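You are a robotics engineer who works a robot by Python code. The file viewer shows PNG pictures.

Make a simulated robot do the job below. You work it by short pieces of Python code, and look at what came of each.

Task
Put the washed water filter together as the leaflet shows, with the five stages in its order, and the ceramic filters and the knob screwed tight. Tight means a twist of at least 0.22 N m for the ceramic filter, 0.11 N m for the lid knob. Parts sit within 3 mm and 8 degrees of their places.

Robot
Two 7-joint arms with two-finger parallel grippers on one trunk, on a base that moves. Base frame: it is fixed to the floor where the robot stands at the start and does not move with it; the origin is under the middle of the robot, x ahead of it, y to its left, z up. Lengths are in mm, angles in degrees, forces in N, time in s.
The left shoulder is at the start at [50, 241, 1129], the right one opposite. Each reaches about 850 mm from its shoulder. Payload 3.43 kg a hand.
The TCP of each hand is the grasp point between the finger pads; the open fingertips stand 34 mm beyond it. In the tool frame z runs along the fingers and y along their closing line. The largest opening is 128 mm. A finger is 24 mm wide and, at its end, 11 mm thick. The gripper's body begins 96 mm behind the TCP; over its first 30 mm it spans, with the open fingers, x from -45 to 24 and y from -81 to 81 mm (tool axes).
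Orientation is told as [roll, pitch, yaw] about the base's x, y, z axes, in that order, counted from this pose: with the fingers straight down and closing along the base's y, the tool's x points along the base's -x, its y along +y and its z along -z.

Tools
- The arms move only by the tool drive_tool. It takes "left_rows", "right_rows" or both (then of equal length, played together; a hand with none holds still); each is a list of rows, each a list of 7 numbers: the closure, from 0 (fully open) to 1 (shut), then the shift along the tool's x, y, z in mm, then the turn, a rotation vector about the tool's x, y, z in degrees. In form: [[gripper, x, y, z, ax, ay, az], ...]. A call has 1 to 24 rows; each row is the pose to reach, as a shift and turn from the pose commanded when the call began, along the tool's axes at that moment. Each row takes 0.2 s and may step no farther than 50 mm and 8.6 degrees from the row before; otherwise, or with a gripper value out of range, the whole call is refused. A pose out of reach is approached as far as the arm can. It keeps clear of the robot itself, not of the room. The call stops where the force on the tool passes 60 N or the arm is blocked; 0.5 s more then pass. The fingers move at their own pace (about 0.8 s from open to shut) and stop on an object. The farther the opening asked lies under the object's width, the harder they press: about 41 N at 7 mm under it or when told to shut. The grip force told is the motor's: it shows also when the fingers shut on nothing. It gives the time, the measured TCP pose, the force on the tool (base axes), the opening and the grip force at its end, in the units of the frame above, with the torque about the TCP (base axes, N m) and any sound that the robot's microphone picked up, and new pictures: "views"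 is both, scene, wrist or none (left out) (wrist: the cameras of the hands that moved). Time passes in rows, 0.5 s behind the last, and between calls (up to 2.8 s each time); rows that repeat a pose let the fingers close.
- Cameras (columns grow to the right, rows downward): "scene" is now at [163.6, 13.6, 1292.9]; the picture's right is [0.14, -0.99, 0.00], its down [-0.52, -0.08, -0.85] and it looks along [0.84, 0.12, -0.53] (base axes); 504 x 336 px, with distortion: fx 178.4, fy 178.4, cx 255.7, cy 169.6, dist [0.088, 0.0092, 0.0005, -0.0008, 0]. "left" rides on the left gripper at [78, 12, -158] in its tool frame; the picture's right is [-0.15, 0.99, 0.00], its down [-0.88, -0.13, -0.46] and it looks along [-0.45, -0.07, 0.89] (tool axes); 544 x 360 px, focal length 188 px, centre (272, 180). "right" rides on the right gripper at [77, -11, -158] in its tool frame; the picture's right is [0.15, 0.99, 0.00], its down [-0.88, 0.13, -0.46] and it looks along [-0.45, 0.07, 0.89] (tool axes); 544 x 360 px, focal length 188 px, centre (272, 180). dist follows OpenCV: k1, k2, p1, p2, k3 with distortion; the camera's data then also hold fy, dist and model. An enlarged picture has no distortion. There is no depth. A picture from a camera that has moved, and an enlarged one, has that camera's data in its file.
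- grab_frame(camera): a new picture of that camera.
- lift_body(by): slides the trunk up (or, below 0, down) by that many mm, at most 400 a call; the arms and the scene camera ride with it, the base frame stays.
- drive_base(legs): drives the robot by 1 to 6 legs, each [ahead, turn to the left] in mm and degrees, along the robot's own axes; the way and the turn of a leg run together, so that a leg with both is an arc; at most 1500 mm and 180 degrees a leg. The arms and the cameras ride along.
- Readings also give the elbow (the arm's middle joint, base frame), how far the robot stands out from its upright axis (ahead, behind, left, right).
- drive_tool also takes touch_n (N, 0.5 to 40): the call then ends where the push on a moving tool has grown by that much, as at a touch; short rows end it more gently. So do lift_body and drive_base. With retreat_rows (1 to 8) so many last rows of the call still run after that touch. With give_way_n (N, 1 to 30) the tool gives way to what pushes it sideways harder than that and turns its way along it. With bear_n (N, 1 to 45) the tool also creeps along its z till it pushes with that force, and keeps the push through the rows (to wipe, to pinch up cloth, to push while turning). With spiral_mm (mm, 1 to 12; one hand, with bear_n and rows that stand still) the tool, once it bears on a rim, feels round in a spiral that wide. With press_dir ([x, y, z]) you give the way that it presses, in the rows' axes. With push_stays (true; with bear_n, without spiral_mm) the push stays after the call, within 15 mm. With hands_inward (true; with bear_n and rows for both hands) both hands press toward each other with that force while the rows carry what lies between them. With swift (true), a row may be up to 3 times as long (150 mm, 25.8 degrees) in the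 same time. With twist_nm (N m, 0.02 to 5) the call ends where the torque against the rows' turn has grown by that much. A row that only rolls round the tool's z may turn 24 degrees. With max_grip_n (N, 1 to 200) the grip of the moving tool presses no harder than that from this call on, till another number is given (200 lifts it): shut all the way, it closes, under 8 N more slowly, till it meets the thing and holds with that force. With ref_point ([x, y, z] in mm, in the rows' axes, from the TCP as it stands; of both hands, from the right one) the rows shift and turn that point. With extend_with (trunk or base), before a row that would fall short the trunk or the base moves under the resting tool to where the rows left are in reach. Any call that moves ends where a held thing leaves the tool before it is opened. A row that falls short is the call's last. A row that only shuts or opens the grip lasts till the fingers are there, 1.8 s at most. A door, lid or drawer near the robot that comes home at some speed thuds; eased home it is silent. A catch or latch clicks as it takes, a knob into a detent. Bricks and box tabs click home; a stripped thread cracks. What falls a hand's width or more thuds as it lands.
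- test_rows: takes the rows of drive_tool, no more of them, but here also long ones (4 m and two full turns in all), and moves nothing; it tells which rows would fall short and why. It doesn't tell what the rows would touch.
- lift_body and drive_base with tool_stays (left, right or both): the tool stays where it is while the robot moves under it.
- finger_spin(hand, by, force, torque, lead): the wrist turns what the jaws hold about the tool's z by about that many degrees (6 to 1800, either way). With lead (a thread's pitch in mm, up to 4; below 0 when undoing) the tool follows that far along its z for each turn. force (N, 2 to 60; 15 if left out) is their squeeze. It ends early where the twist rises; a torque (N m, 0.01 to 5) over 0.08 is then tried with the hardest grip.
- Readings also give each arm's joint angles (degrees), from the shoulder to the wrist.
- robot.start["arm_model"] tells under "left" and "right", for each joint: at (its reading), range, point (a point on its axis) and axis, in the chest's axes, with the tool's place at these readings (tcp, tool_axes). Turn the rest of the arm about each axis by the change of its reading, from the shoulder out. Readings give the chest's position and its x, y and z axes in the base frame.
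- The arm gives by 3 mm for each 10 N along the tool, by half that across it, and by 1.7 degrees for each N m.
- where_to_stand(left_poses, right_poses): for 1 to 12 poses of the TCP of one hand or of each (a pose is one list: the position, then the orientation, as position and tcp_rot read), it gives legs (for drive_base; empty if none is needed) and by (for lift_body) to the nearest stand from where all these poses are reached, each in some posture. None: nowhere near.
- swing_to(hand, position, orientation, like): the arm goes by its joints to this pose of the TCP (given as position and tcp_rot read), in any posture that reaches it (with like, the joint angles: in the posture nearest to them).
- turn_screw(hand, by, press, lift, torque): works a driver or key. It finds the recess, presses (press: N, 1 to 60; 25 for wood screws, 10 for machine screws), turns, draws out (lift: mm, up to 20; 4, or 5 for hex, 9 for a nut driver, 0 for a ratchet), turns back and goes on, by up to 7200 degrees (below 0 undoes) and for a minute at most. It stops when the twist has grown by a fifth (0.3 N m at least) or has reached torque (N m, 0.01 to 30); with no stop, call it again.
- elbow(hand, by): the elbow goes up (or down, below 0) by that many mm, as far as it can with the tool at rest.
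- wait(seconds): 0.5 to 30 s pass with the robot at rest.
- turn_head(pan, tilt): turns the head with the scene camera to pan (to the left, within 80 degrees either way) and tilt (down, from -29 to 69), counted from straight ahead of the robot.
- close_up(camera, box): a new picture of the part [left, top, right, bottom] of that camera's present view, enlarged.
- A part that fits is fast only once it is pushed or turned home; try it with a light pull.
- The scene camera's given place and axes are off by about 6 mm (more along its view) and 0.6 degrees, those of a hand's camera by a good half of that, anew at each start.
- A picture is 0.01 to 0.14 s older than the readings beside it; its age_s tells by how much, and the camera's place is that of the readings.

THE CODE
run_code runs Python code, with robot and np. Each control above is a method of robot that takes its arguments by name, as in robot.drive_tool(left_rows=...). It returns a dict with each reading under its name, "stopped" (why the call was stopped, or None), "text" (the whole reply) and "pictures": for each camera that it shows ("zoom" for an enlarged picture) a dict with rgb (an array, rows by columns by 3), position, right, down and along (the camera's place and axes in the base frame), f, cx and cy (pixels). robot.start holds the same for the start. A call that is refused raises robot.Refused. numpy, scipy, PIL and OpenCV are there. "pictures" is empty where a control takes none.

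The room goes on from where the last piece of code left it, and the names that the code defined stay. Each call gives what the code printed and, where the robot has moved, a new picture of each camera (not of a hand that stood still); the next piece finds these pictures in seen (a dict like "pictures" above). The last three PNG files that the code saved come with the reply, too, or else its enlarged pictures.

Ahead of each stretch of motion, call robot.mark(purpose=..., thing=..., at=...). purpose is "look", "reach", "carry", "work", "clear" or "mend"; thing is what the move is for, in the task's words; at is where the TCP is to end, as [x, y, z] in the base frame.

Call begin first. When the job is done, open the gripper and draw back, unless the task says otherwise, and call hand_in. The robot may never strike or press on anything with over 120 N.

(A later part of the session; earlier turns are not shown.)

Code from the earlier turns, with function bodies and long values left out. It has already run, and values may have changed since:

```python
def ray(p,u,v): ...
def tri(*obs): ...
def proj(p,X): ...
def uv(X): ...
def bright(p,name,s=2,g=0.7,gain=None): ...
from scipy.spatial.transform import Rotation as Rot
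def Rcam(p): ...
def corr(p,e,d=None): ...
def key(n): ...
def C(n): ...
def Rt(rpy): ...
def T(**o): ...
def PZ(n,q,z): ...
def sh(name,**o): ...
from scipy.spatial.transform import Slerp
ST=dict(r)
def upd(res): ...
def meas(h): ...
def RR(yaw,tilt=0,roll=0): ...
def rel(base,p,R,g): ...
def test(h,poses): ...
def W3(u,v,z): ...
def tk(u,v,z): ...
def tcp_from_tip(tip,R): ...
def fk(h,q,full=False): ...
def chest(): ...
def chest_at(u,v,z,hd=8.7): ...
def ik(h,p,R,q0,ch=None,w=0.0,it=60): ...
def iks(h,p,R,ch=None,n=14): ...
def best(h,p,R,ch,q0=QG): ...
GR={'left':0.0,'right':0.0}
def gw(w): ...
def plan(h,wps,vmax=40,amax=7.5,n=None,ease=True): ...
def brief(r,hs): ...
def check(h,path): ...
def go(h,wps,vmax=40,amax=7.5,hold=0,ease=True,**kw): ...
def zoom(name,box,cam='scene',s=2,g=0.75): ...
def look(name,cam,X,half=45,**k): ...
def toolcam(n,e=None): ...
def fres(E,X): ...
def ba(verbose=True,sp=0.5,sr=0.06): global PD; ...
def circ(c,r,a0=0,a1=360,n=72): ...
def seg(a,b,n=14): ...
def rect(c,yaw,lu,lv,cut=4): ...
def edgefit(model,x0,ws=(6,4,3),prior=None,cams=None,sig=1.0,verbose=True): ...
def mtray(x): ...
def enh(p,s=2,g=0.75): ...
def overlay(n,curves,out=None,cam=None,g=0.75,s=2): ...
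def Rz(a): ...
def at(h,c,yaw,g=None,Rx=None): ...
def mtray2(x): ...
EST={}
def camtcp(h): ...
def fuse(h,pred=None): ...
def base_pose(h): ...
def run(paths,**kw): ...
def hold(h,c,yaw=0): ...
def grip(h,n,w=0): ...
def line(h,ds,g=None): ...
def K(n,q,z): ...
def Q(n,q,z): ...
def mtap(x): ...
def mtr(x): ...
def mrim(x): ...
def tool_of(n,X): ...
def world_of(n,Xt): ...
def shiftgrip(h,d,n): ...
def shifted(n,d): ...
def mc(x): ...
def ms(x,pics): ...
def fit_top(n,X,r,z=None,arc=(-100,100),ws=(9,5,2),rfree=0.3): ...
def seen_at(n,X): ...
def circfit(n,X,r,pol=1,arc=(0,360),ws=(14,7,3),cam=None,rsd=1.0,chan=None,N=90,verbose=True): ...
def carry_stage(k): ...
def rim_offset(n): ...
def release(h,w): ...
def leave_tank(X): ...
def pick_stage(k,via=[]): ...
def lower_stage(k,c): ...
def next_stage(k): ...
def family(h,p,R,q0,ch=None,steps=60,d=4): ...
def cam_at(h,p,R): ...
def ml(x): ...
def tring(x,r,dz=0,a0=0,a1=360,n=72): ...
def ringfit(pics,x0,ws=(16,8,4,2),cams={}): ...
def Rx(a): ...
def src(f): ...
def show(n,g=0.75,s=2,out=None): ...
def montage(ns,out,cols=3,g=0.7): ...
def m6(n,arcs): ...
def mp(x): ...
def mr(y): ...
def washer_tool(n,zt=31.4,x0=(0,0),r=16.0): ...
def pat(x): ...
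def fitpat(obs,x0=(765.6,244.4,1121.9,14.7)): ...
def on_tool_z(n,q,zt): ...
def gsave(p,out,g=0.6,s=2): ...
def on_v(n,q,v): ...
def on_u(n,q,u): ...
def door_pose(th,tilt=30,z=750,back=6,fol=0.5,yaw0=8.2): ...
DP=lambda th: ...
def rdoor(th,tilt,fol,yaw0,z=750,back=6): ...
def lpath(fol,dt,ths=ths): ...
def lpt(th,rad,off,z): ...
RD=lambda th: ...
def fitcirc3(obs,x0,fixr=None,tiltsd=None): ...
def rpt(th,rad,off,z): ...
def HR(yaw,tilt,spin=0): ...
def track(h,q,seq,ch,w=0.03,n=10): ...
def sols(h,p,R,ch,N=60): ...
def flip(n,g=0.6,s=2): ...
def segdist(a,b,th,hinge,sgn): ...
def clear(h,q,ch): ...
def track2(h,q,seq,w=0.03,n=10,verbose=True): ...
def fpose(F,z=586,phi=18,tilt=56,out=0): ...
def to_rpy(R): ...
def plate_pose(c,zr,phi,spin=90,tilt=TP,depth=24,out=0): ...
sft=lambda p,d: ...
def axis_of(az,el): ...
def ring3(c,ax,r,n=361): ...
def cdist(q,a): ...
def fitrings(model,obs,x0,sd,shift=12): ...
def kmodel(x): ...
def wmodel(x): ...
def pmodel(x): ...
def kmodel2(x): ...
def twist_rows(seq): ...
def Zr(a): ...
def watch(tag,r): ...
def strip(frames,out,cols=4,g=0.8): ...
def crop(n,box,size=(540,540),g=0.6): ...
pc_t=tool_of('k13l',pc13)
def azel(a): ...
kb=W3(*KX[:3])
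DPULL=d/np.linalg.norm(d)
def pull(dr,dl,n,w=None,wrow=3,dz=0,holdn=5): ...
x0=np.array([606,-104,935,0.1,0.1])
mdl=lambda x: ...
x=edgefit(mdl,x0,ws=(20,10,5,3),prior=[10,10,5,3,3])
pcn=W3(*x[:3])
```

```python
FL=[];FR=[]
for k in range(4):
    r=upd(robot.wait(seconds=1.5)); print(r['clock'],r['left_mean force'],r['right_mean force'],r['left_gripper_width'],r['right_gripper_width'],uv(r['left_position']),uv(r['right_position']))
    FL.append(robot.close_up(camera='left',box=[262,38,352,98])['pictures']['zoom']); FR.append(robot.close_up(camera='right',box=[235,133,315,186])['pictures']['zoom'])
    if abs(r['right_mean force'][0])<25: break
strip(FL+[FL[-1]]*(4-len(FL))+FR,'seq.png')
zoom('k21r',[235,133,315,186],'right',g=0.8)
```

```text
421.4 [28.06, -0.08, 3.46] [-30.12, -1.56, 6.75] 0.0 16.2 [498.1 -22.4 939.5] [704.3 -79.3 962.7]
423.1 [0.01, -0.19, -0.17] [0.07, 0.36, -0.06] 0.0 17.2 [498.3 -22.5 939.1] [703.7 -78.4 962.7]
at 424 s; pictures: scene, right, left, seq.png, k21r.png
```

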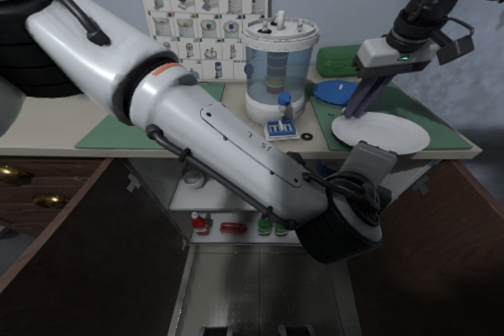

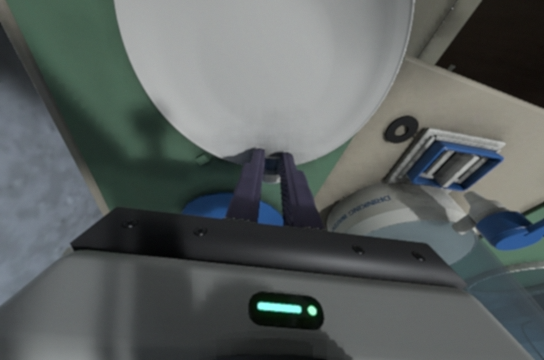

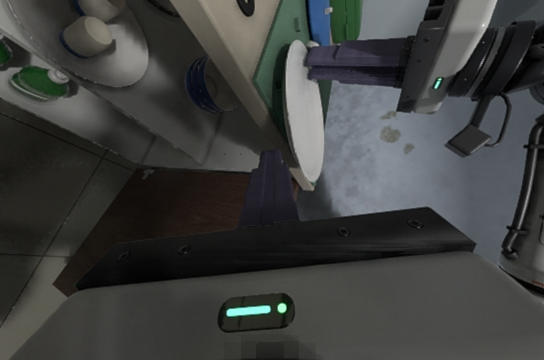

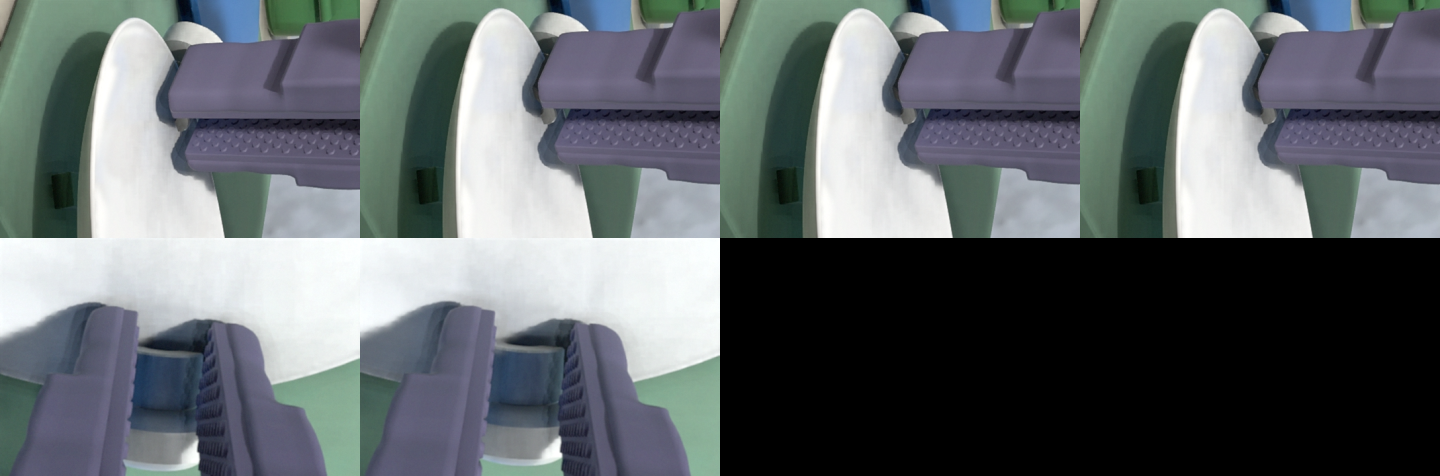

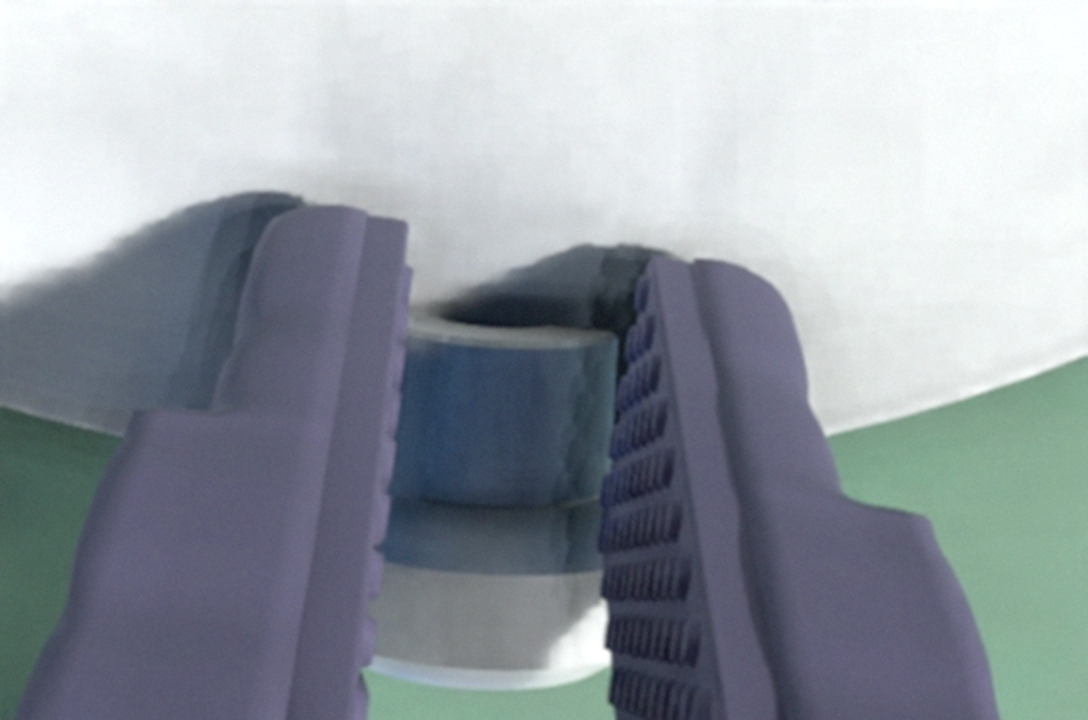

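```python
EST.clear(); fuse('left'); fuse('right')
zoom('p22l',[190,30,430,189],'left',g=0.8); zoom('p22r',[100,0,430,218],'right',g=0.8); zoom('p22s',[320,90,450,177],'scene',g=0.8)
def prim(x,r=100.2,n=120): return ring3(W3(*x[:3]),Rot.from_euler('xy',x[3:5],degrees=True).as_matrix()[:,2],r,n)
for n in ['p22l','p22r','p22s']: overlay(n,[prim([622,-104,931,1,-5])])
```

```text
left est [496.3  49.1 939.2] uv [498.2 -22.2 939.2] read-est [ 0.1 -0.3 -0.1] cam-est [-0.1  0.2  0.1]
right est [708.4  22.6 962.7] uv [704.4 -78.7 962.7] read-est [-0.7  0.2  0. ] cam-est [ 0.6 -0.2 -0. ]
at 424 s; pictures: p22l.png, p22r.png, p22s.png
```

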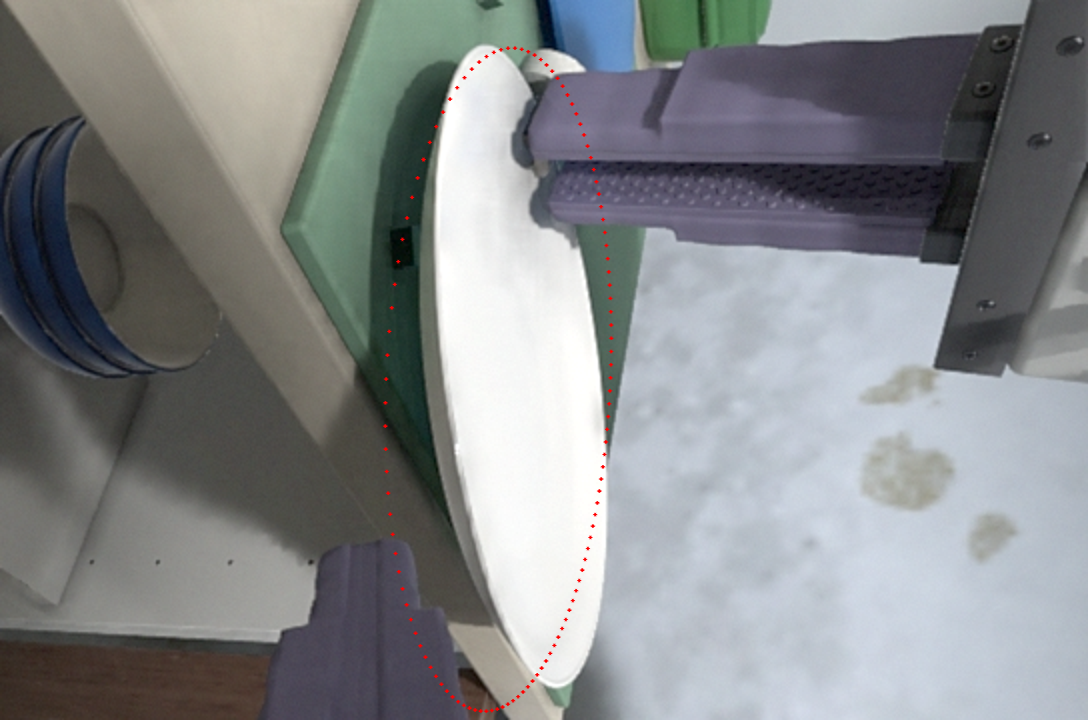

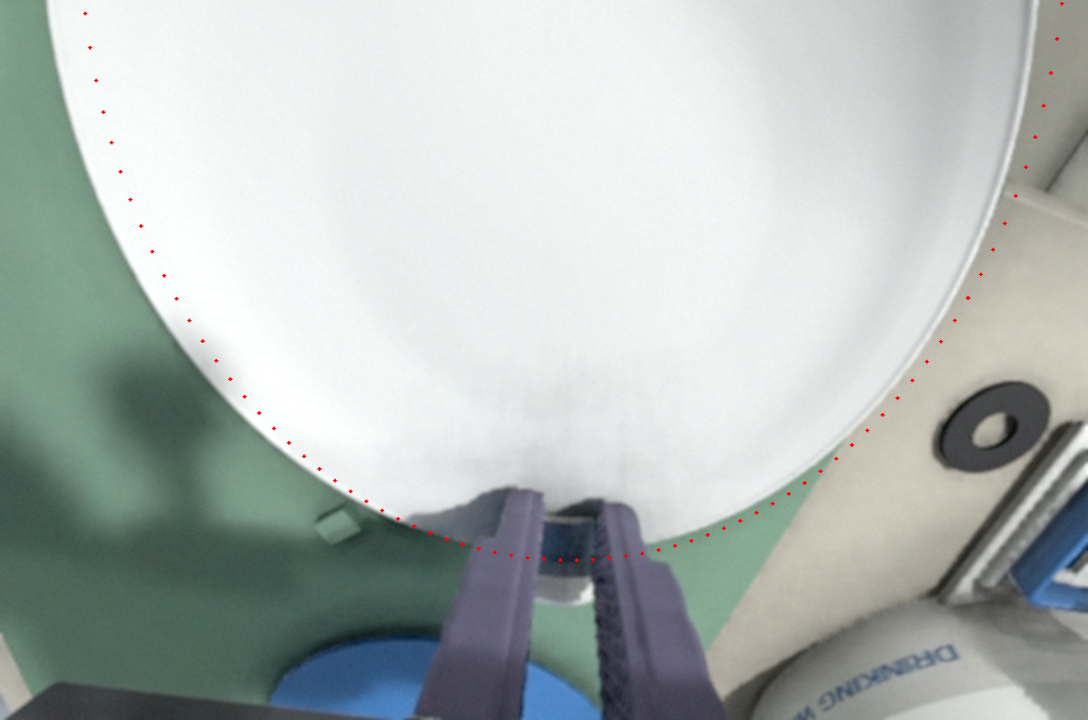

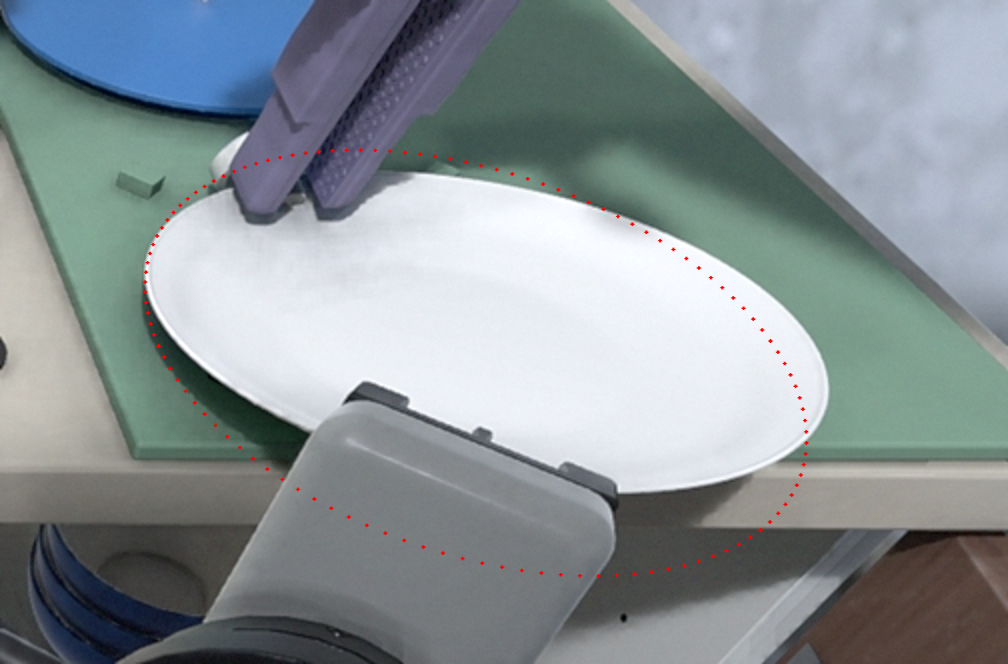

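```python
obs=[('p22r','R',[(47,0),(62,90),(100,205),(160,315),(240,408),(330,478),(420,525),(475,543),(650,542),(740,512),(830,455),(920,360),(985,240),(1020,130),(1038,10)]),
('p22s','R',[(143,275),(160,230),(200,200),(380,170),(480,178),(600,207),(700,252),(790,318),(829,388),(810,440),(750,475),(640,493),(300,425),(220,375),(165,322)]),
('p22l','R',[(485,44),(455,70),(438,140),(434,250),(441,380),(458,480),(490,590),(530,670),(558,687),(590,650),(606,540),(603,410),(590,280),(520,72)])]
PX=fitrings(pmodel,obs,[622,-104,935,0.5,3,100.2],[20,20,20,10,10,0.5],shift=5)
for n in ['p22l','p22s']: overlay(n,[prim(PX)])
nP=Rot.from_euler('xy',PX[3:5],degrees=True).as_matrix()[:,2]; print('normal',azel(nP))
print('rest top',uv(PZ('p22l',(412,228),914.6)),uv(PZ('p22l',(414,268),914.6)))
print('mat corner',uv(PZ('p22l',(290,230),908)),uv(PZ('p22s',(135,447),908)),'counter edge',uv(PZ('p22s',(100,475),901)))
```

```text
[ 633.7 -107.9  934.    -2.7    4.9  100.3] {'p22l': [0.0, -1.0], 'p22r': [6.0, -1.0], 'p22s': [1.0, -0.0]} rms 0.9
normal (np.float64(20.7), np.float64(84.4))
rest top [629.  -31.1 914.6] [621.1 -37.4 914.6]
mat corner [588.9   6.  908. ] [593.1   3.1 908. ] counter edge [587.3  14.  901. ]
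at 424 s; pictures: p22l.png, p22s.png
```

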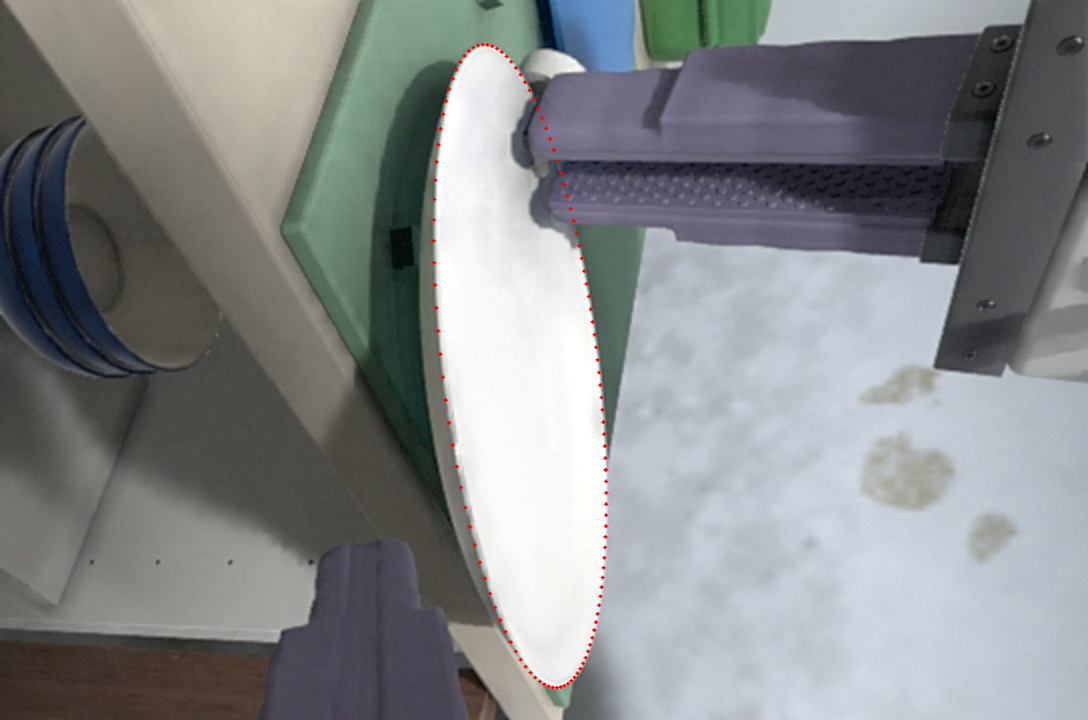

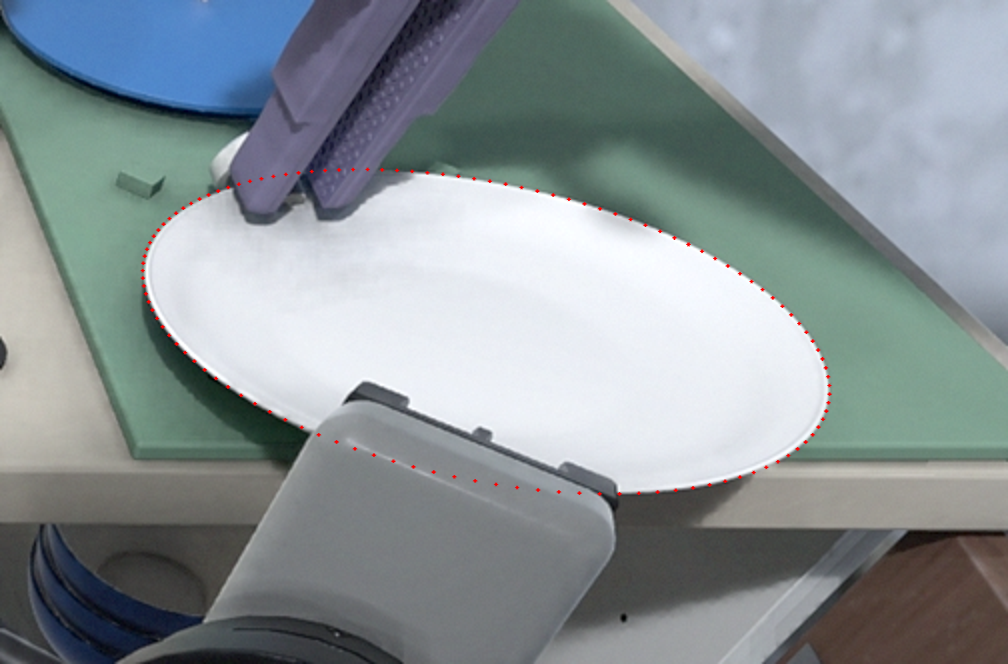

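```python
def check2(paths):
    N=max(len(p) for p in paths.values()); idx=np.unique(np.linspace(0,N-1,min(24,N)).round().astype(int))
    t=robot.test_rows(**{h+'_rows':[rel(base_pose(h),*p[min(i,len(p)-1)]) for i in idx] for h,p in paths.items()})['text']; print(t); return 'fall short' not in t or 'no row' in t
PCm=W3(*PX[:3]); 
RLp=HR(-62,55,0); cpt=PCm+axis_of(20,0)*36; cpt[2]=915.5; pLp=cpt-RLp@np.array([12,0,34.4])
kbg=PCm+axis_of(20,0)*106.5; kbg[2]=925.5; axg=axis_of(13,27)
RX=HR(13,27,90); pX=kbg+axg*(-2.7)-RX[:,2]*(34.4+5)
print('left',uv(pLp),'cam',uv(pLp+RLp@np.array([78,12,-158.])),'right',uv(pX),'cam',uv(pX+RX@np.array([77,-11,-158.])))
ch=chest(); pL,RL=EST['left']; pR,RRr=EST['right']
Rm=Slerp([0,1],Rot.from_matrix([RL,RLp]))(0.45).as_matrix()
track2('left',ST['left_joint angles'],[(pL,RL,ch),(W3(520,-20,995),Rm,ch),(pLp+[0,0,22],RLp,ch),(pLp,RLp,ch)])
track2('right',ST['right_joint angles'],[(pR,RRr,ch),(pR+[0,0,25],RRr,ch),(pX-RX[:,2]*25,RX,ch),(pX,RX,ch),(pX+axg*30,RX,ch)])
pl_=plan('left',[(W3(515,-20,990),Rm,gw(15)),(W3(600,-45,985),RLp,gw(26)),(pLp+[0,0,12],RLp,gw(26))]); n=len(pl_)
pr_=[(pR+[0,0,6],RRr,gw(28))]+plan('right',[(pR+[0,0,30],RRr,gw(32)),(pX-RX[:,2]*24,RX,gw(42))],n=n-1)
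print(n,len(pr_)); check2({'left':pl_,'right':pr_})
check2({'left':[(pLp,RLp,0.8)],'right':[(pX,RX,0.6)]})
for a in pl_:
    print(uv(a[0]+a[1][:,2]*34.4).round(),'lowest body',min(round(uv(a[0]+a[1]@np.array([x,y,-96.]))[2]) for x in (-45,24) for y in (-81,81)),'cam',uv(a[0]+a[1]@np.array([78,12,-158.])).round())
```

```text
left [657.5 -76.8 945.1] cam [586.4  82.7 971.8] right [714.  -76.  959.4] cam [ 617.2  -19.3 1095.2]
   [520. -20. 995.] err 0.0 marg 16 jump 4 door,wall [178 742] el [ 447.  416. 1109.] [97.0, 1.0, -85.0, 107.0, 47.0, -67.0, 18.0]
   [658. -77. 967.] err 0.0 marg 14 jump 6 door,wall [178 730] el [ 442.  363. 1053.] [86.0, -9.0, -77.0, 62.0, 72.0, -46.0, 10.0]
   [658. -77. 945.] err 0.0 marg 14 jump 1 door,wall [178 731] el [ 442.  365. 1044.] [84.0, -9.0, -79.0, 62.0, 71.0, -43.0, 10.0]
   [704. -79. 988.] err 0.0 marg 17 jump 5 door,wall [195 135] el [ 385. -229. 1159.] [111.0, 38.0, -98.0, 71.0, -83.0, 86.0, -155.0]
   [703. -79. 982.] err 0.0 marg 25 jump 10 door,wall [183  95] el [ 356. -272. 1136.] [108.0, 49.0, -94.0, 86.0, -91.0, 76.0, -64.0]
   [714. -76. 959.] err 0.0 marg 40 jump 0 door,wall [179  96] el [ 364. -267. 1126.] [104.0, 47.0, -94.0, 85.0, -92.0, 73.0, -64.0]
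   [740. -70. 973.] err 0.0 marg 41 jump 1 door,wall [180 102] el [ 381. -246. 1132.] [105.0, 42.0, -93.0, 76.0, -91.0, 74.0, -68.0]
17 17
every row is in reach
every row is in reach
[522. -41. 926.] lowest body 910 cam [ 440.  125. 1020.]
[522. -41. 932.] lowest body 917 cam [ 441.  127. 1025.]
[523. -40. 942.] lowest body 929 cam [ 444.  130. 1032.]
[525. -39. 953.] lowest body 944 cam [ 447.  133. 1040.]
[528. -39. 963.] lowest body 958 cam [ 451.  136. 1046.]
[531. -40. 969.] lowest body 970 cam [ 455.  137. 1048.]
[535. -41. 971.] lowest body 978 cam [ 459.  138. 1045.]
[540. -43. 970.] lowest body 984 cam [ 465.  138. 1040.]
[549. -46. 970.] lowest body 991 cam [ 473.  137. 1035.]
[560. -49. 969.] lowest body 998 cam [ 482.  134. 1030.]
[573. -54. 968.] lowest body 1004 cam [ 494.  130. 1024.]
[589. -60. 967.] lowest body 1011 cam [ 508.  124. 1019.]
[606. -67. 966.] lowest body 1018 cam [ 523.  117. 1014.]
[628. -77. 961.] lowest body 1016 cam [ 543.  108. 1007.]
[651. -90. 948.] lowest body 1004 cam [566.  94. 995.]
[666. -99. 940.] lowest body 995 cam [581.  86. 986.]
[ 671. -102.  937.] lowest body 992 cam [586.  83. 984.]
at 424 s; pictures: scene
```

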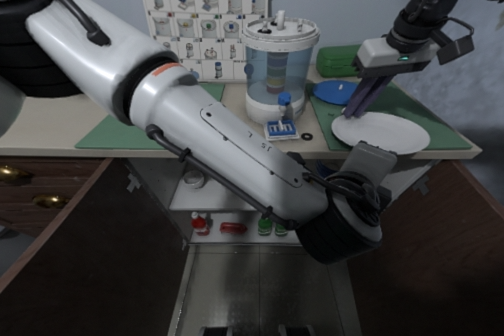

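```python
cpt=PCm+axis_of(20,0)*34+axis_of(110,0)*5; cpt[2]=915.5; pLp=cpt-RLp@np.array([12,0,34.4])
pl_=plan('left',[(W3(515,-20,990),Rm,1.0),(W3(595,-42,985),RLp,1.0),(pLp+[0,0,6],RLp,1.0)]); n=len(pl_)
pr_=[(pR+[0,0,5],RRr,gw(28))]+plan('right',[(pR+[0,0,28],RRr,gw(32)),(pX+[0,0,24],RX,gw(42))],n=n-1)
robot.mark(purpose='mend',thing='dinner plate and lid knob',at=list(map(float,pLp.round())))
if check2({'left':pl_,'right':pr_}):
    r=run({'left':pl_,'right':pr_})
    look('k23l','left',kbg,45,g=0.8); look('k23r','right',kbg,45,g=0.8); look('k23s','scene',kbg,30,g=0.8)
```

```text
every row is in reach
left off by [-161.2   27.3  -11.5]
right off by [ -9.8  -4.1 -20.8]
left pos [496.4, 48.6, 939.6] uv [498.3 -22.7 939.6] rot [64.7, 0.8, -120.7] F [0.3, 0.2, -0.8] T [0.0, 0.03, -0.02] w 0.0 gf 31.6 q [ 112.  -10. -109.  112.   30.  -66.   21.]
right pos [707.7, 22.5, 962.6] uv [703.7 -78.7 962.6] rot [0.0, -15.1, 15.7] F [0.2, 0.5, -0.4] T [-0.03, 0.01, 0.0] w 20.4 gf 0.0 q [ 117.   38. -114.   73.  -74.   77. -155.]
t 424.7 stopped: stopped in row 2 (left hand): the held thing left the tool; the commanded pose is now the measured one ["left joints allow a turn about the tool's z of: [30.0, -220.0]", "right joints allow a turn about the tool's z of: [330.0, -10.0]", 'stops so far: 1', 'stopped in row 2 (left hand): the held thing left the tool; the commanded pose is now the measured one']
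left est [496.4  49.  939.7] uv [498.3 -22.3 939.7] read-est [ 0.  -0.4 -0.1] cam-est [-0.   0.3  0.1]
right est [708.4  22.3 962.6] uv [704.3 -79.  962.6] read-est [-0.7  0.2 -0. ] cam-est [ 0.5 -0.2  0. ]
at 425 s; pictures: scene, right, k23l.png, k23r.png, k23s.png
```

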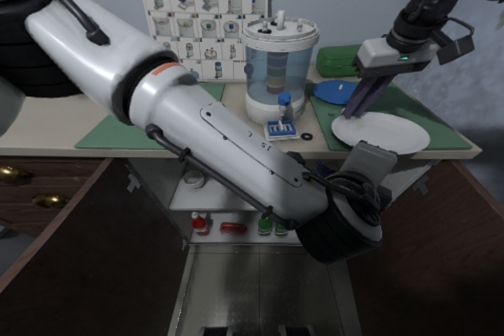

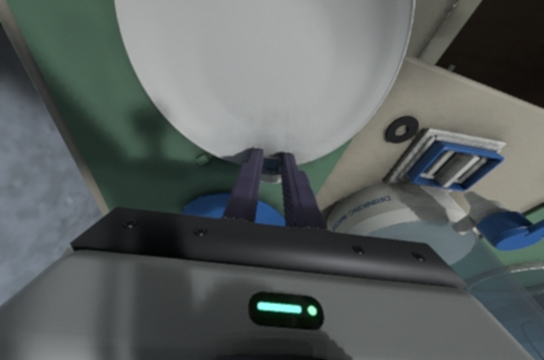

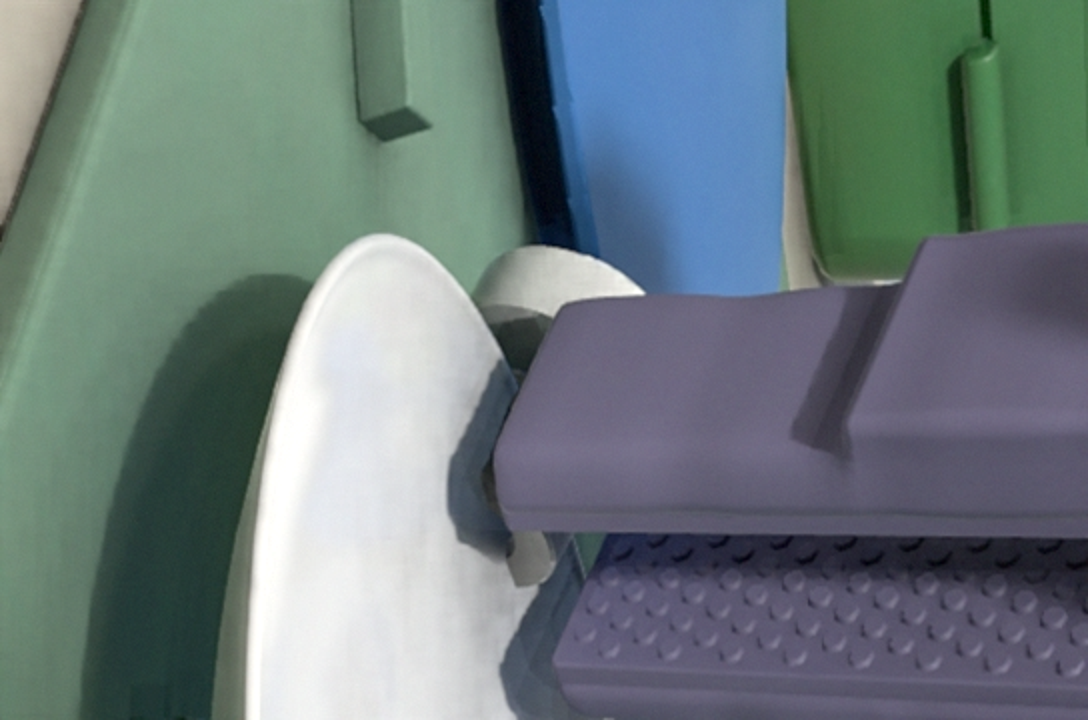

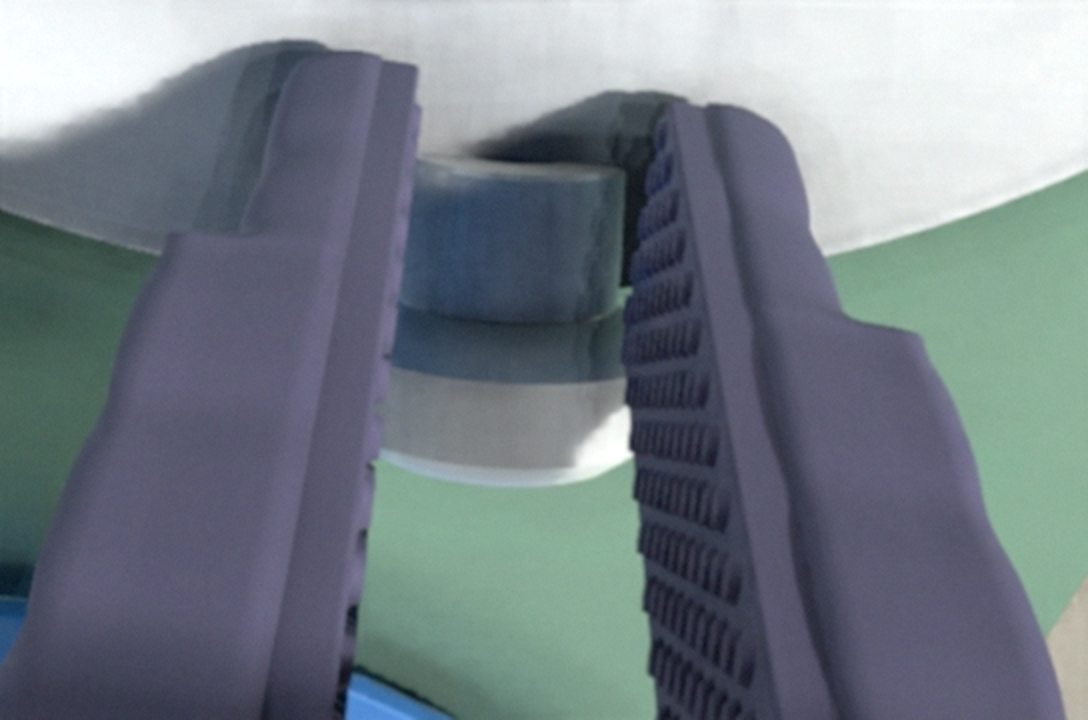

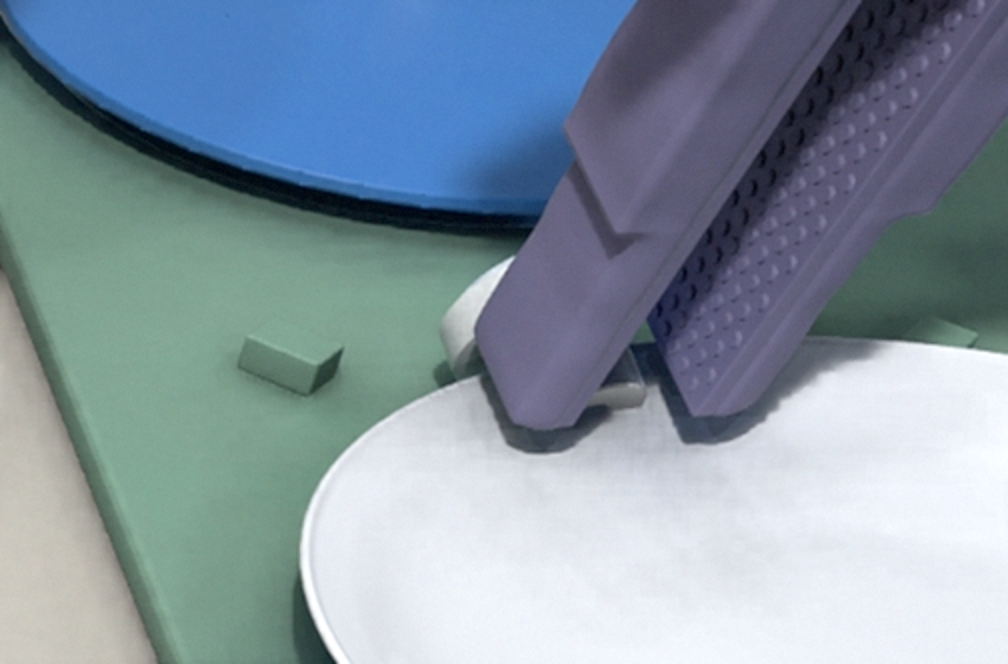

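```python
pL,RL=EST['left']; pR,RRr=EST['right']; GR['right']=gw(21); bk=-axis_of(13,0)
pl_=plan('left',[(W3(515,-20,990),Rm,1.0),(W3(595,-42,985),RLp,1.0),(pLp+[0,0,6],RLp,1.0)]); n=len(pl_)
pr_=[(pR+[0,0,4]+bk*2,RRr,gw(28))]+[(p+bk*2+np.array([0,0,4.])*(1-k/(n-2)),R,max(0,min(g,gw(28)))) for k,(p,R,g) in enumerate(plan('right',[(pR+[0,0,28],RRr,gw(32)),(pX+[0,0,24]-bk*2,RX,gw(42))],n=n-1))]
robot.mark(purpose='mend',thing='dinner plate and lid knob',at=list(map(float,pLp.round())))
if check2({'left':pl_,'right':pr_}):
    r=run({'left':pl_,'right':pr_})
    look('k24l','left',kbg,45,g=0.8); look('k24r','right',kbg,45,g=0.8); look('k24s','scene',kbg,30,g=0.8)
```

```text
every row is in reach
left pos [658.3, 22.6, 952.3] uv [654.8 -71.5 952.3] rot [0.2, -54.8, -53.9] F [0.1, 0.2, -0.8] T [-0.02, 0.02, -0.01] w 0.0 gf 31.5 q [ 89.  -7. -85.  64.  76. -40.  13.]
right pos [717.8, 27.0, 984.4] uv [714.3 -75.7 984.4] rot [27.1, -0.1, -69.0] F [-0.1, 0.0, -0.5] T [-0.02, -0.03, -0.01] w 41.1 gf 0.1 q [ 124.   43. -119.   83.  -76.   63.  -66.]
t 428.4 stopped: None ["left joints allow a turn about the tool's z of: [180.0, -170.0]", "right joints allow a turn about the tool's z of: [240.0, -100.0]", 'stops so far: 1']
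left est [658.3  22.1 952.1] uv [654.8 -72.  952.1] read-est [-0.   0.5  0.2] cam-est [1.  0.8 1.1]
right est [717.2  26.8 983.8] uv [713.7 -75.8 983.8] read-est [0.6 0.2 0.6] cam-est [-0.9  0.   0.1]
at 428 s; pictures: scene, right, left, k24l.png, k24r.png, k24s.png
```

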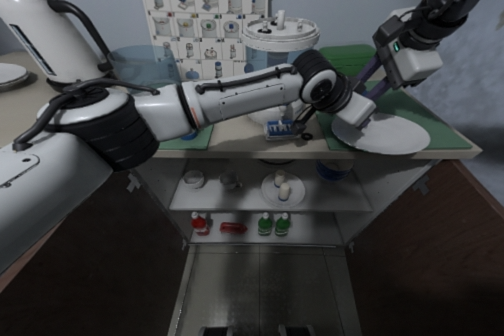

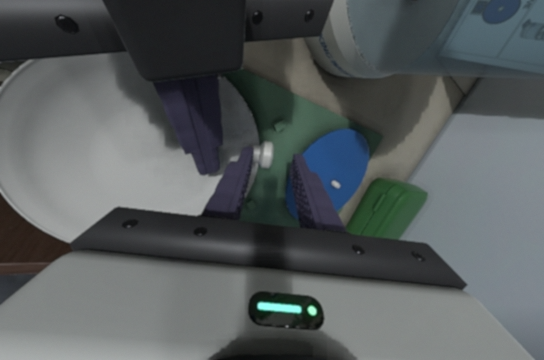

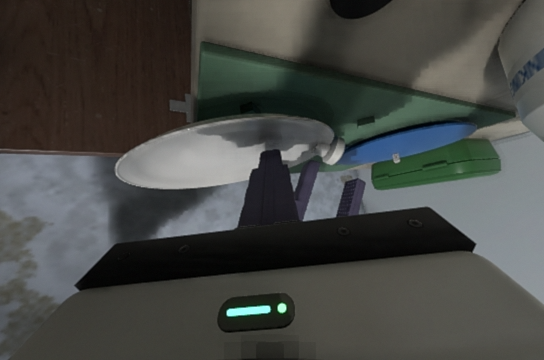

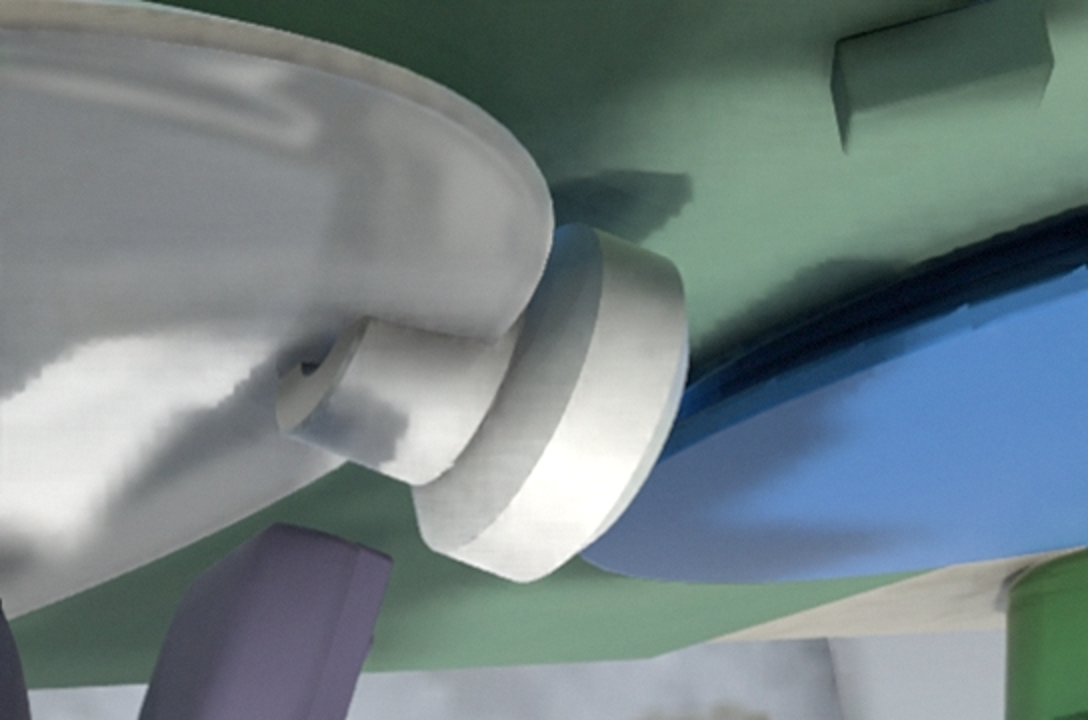

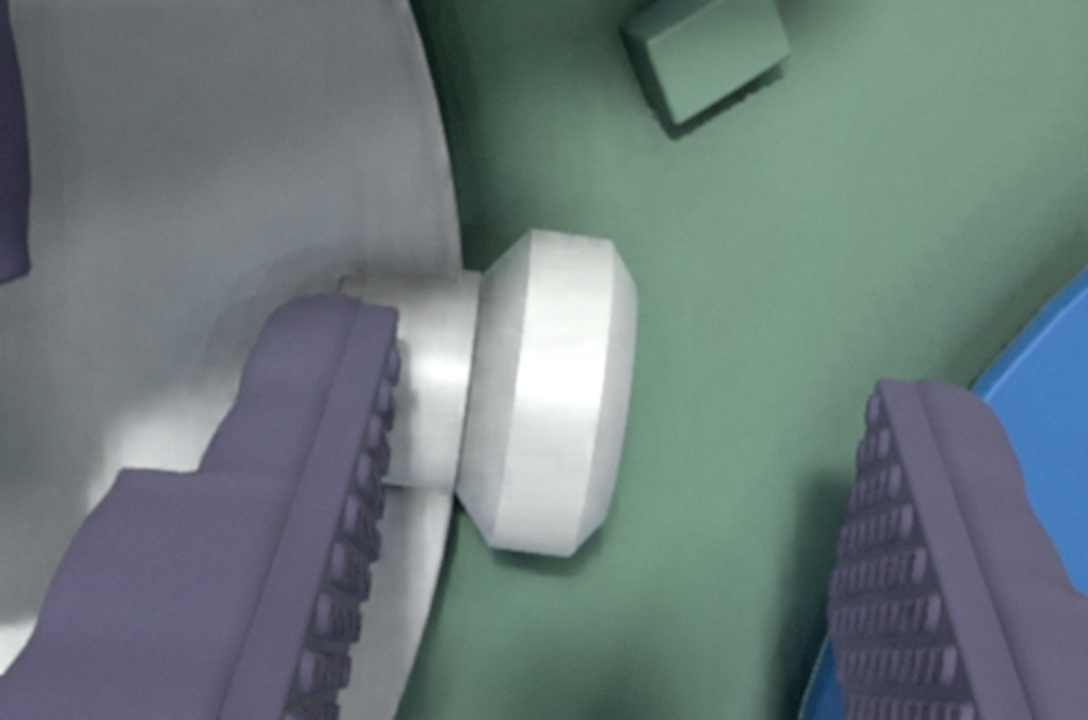

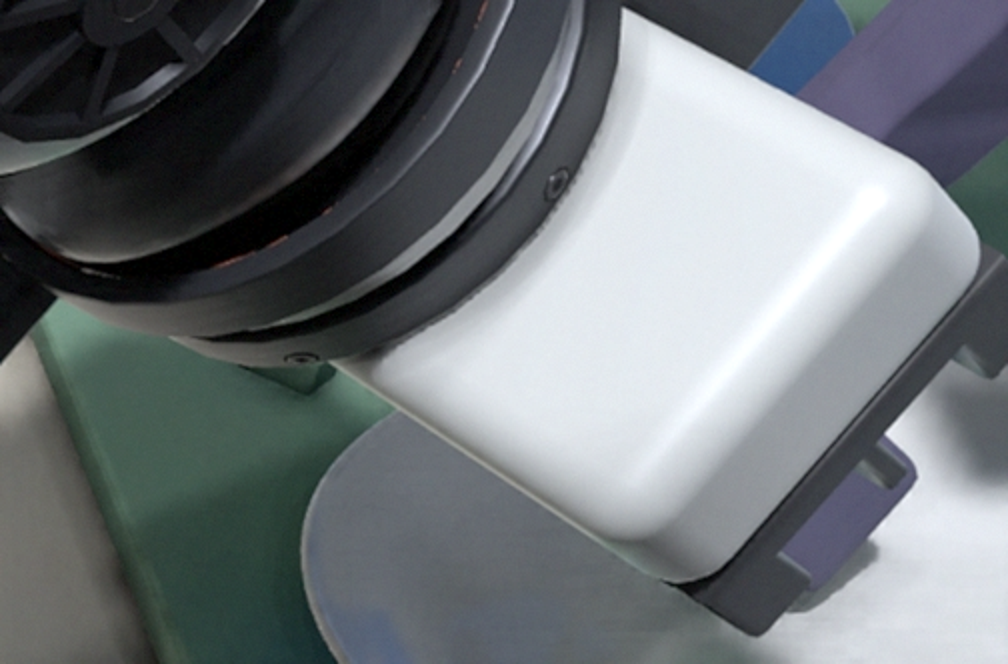

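```python
RL=EST['left'][1]; pd=list(map(float,RL.T@np.array([0,0,-1.])))
robot.mark(purpose='work',thing='dinner plate (hold it down)',at=list(map(float,pLp.round())))
r=upd(robot.drive_tool(left_rows=[[1,0,0,0,0,0,0]]*10,bear_n=40,press_dir=pd,push_stays=True)); brief(r,['left']); print(r.get('left_mean force')); fuse('left')
look('k25l','left',kbg,40,g=0.8); look('k25r','right',kbg,40,g=0.8)
```

```text
left pos [658.9, 22.7, 944.3] uv [655.4 -71.5 944.3] rot [0.0, -59.0, -53.9] F [0.0, 3.9, 39.6] T [-0.72, -0.36, 0.07] w 0.0 gf 32.0 q [ 86.  -6. -86.  66.  71. -35.  15.]
t 430.6 stopped: None ["left joints allow a turn about the tool's z of: [190.0, -170.0]", 'stops so far: 1']
[0.03, 2.92, 25.04]
left est [659.7  22.8 944.8] uv [656.2 -71.5 944.8] read-est [-0.8 -0.1 -0.5] cam-est [0.6 0.1 0.4]
at 432 s; pictures: scene, right, left, k25l.png, k25r.png
```

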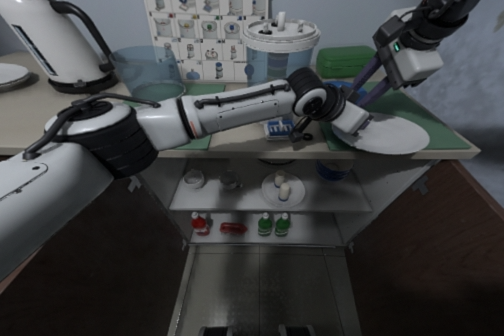

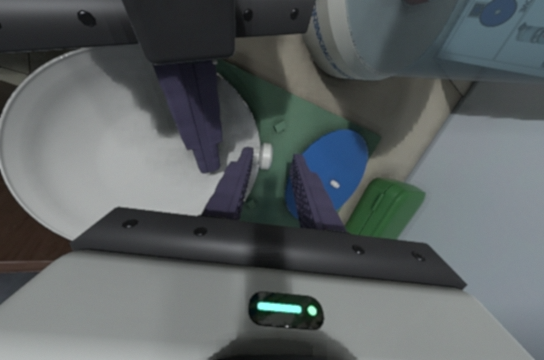

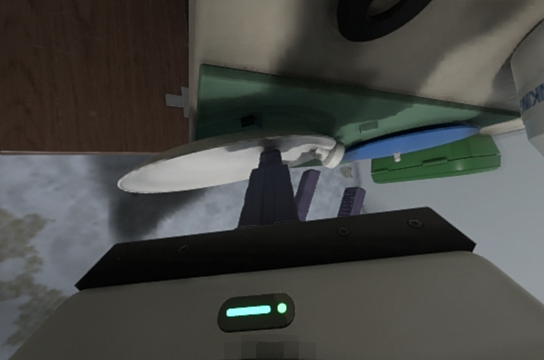

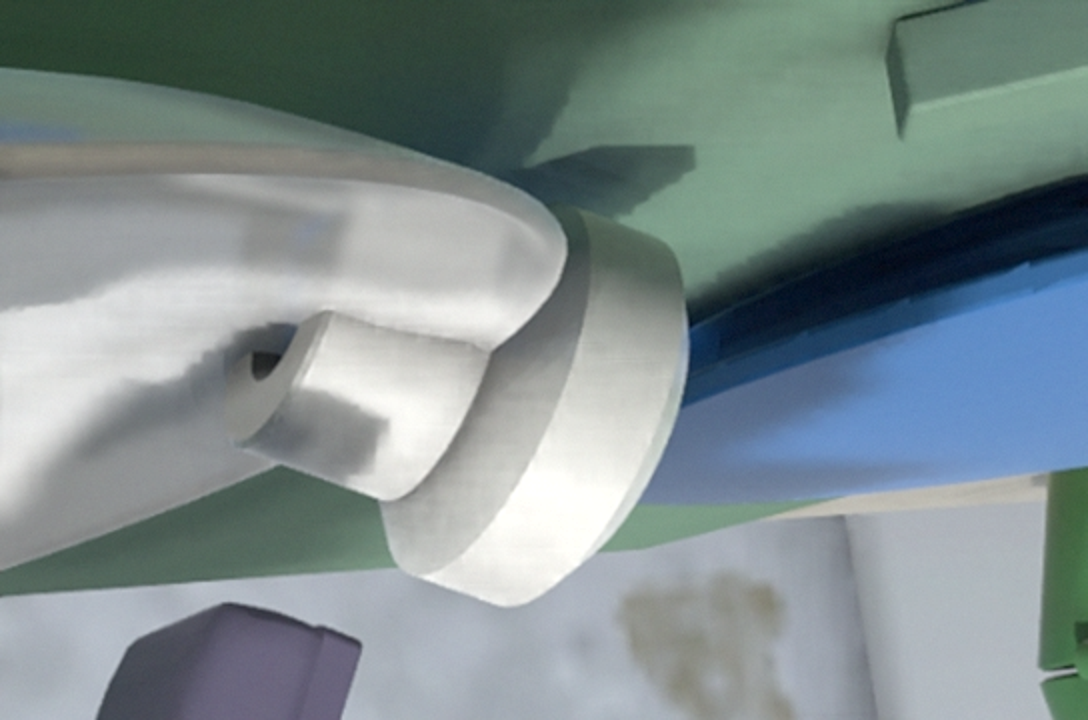

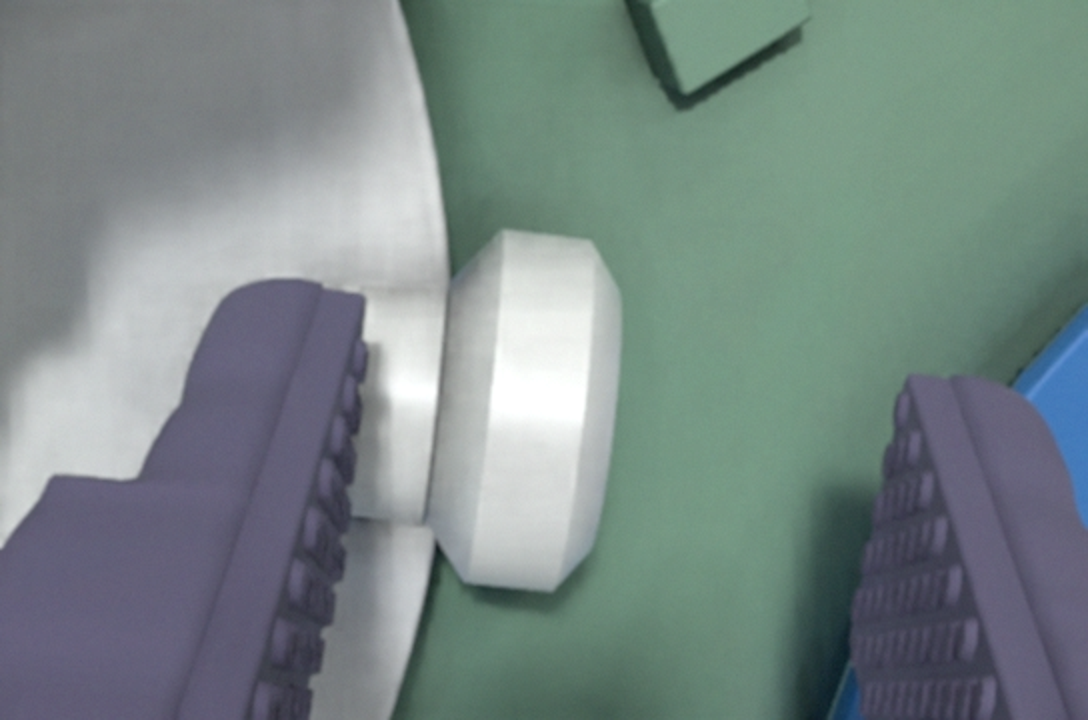

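```python
obs=[('k25l','C',[(330,311),(312,355),(285,400),(255,435),(235,445)]),('k25l','J',[(490,352),(472,400),(440,460),(410,493),(385,501)]),('k25l','A',[(575,208),(590,240),(586,310),(560,400),(510,490),(460,555),(422,577),(395,560)]),('k25l','B',[(665,243),(682,290),(684,350),(660,440),(610,535),(560,585),(515,606)]),
('k25r','A',[(503,230),(497,310),(489,420),(479,520),(468,584)]),('k25r','B',[(592,240),(593,320),(585,430),(570,530),(555,591)]),('k25r','J',[(449,290),(443,380),(435,460),(427,522)])]
KX=fitrings(kmodel2,obs,[731,-70,925,15,27,8.3,4.3,17.7,10.9],[20,20,20,30,30,.3,.3,.3,.2],shift=8)
kb=W3(*KX[:3]); ax=axis_of(KX[3],KX[4])
print('tool coords: head bottom',tool_of('k25r',kb).round(1),'head top',tool_of('k25r',kb+ax*12.4).round(1),'stem end',tool_of('k25r',kb-ax*KX[7]).round(1))
print('inner finger corners in left picture',[(proj(C('k25l'),world_of('k25r',[x,-21.8,34.4]))*2).round().tolist() for x in (-12,12)],'seen',(360,643))
for n in ['k25l','k25r']: overlay(n,[c[::9] for c in list(kmodel2(KX).values())]+[np.array([world_of('k25r',[x,-21.8,34.4]) for x in np.linspace(-12,12,9)])])
```

```text
[731.5 -76.3 926.4  14.8  25.5   8.2   4.2  17.6  10.9] {'k25l': [8.0, 2.0], 'k25r': [-29.0, -1.0]} rms 1.04
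tool coords: head bottom [-6.3 -8.7 62.8] head top [-6.   3.7 63.1] stem end [ -6.8 -26.3  62.3]
inner finger corners in left picture [[[202.0, 665.0]], [[325.0, 621.0]]] seen (360, 643)
at 432 s; pictures: k25l.png, k25r.png
```

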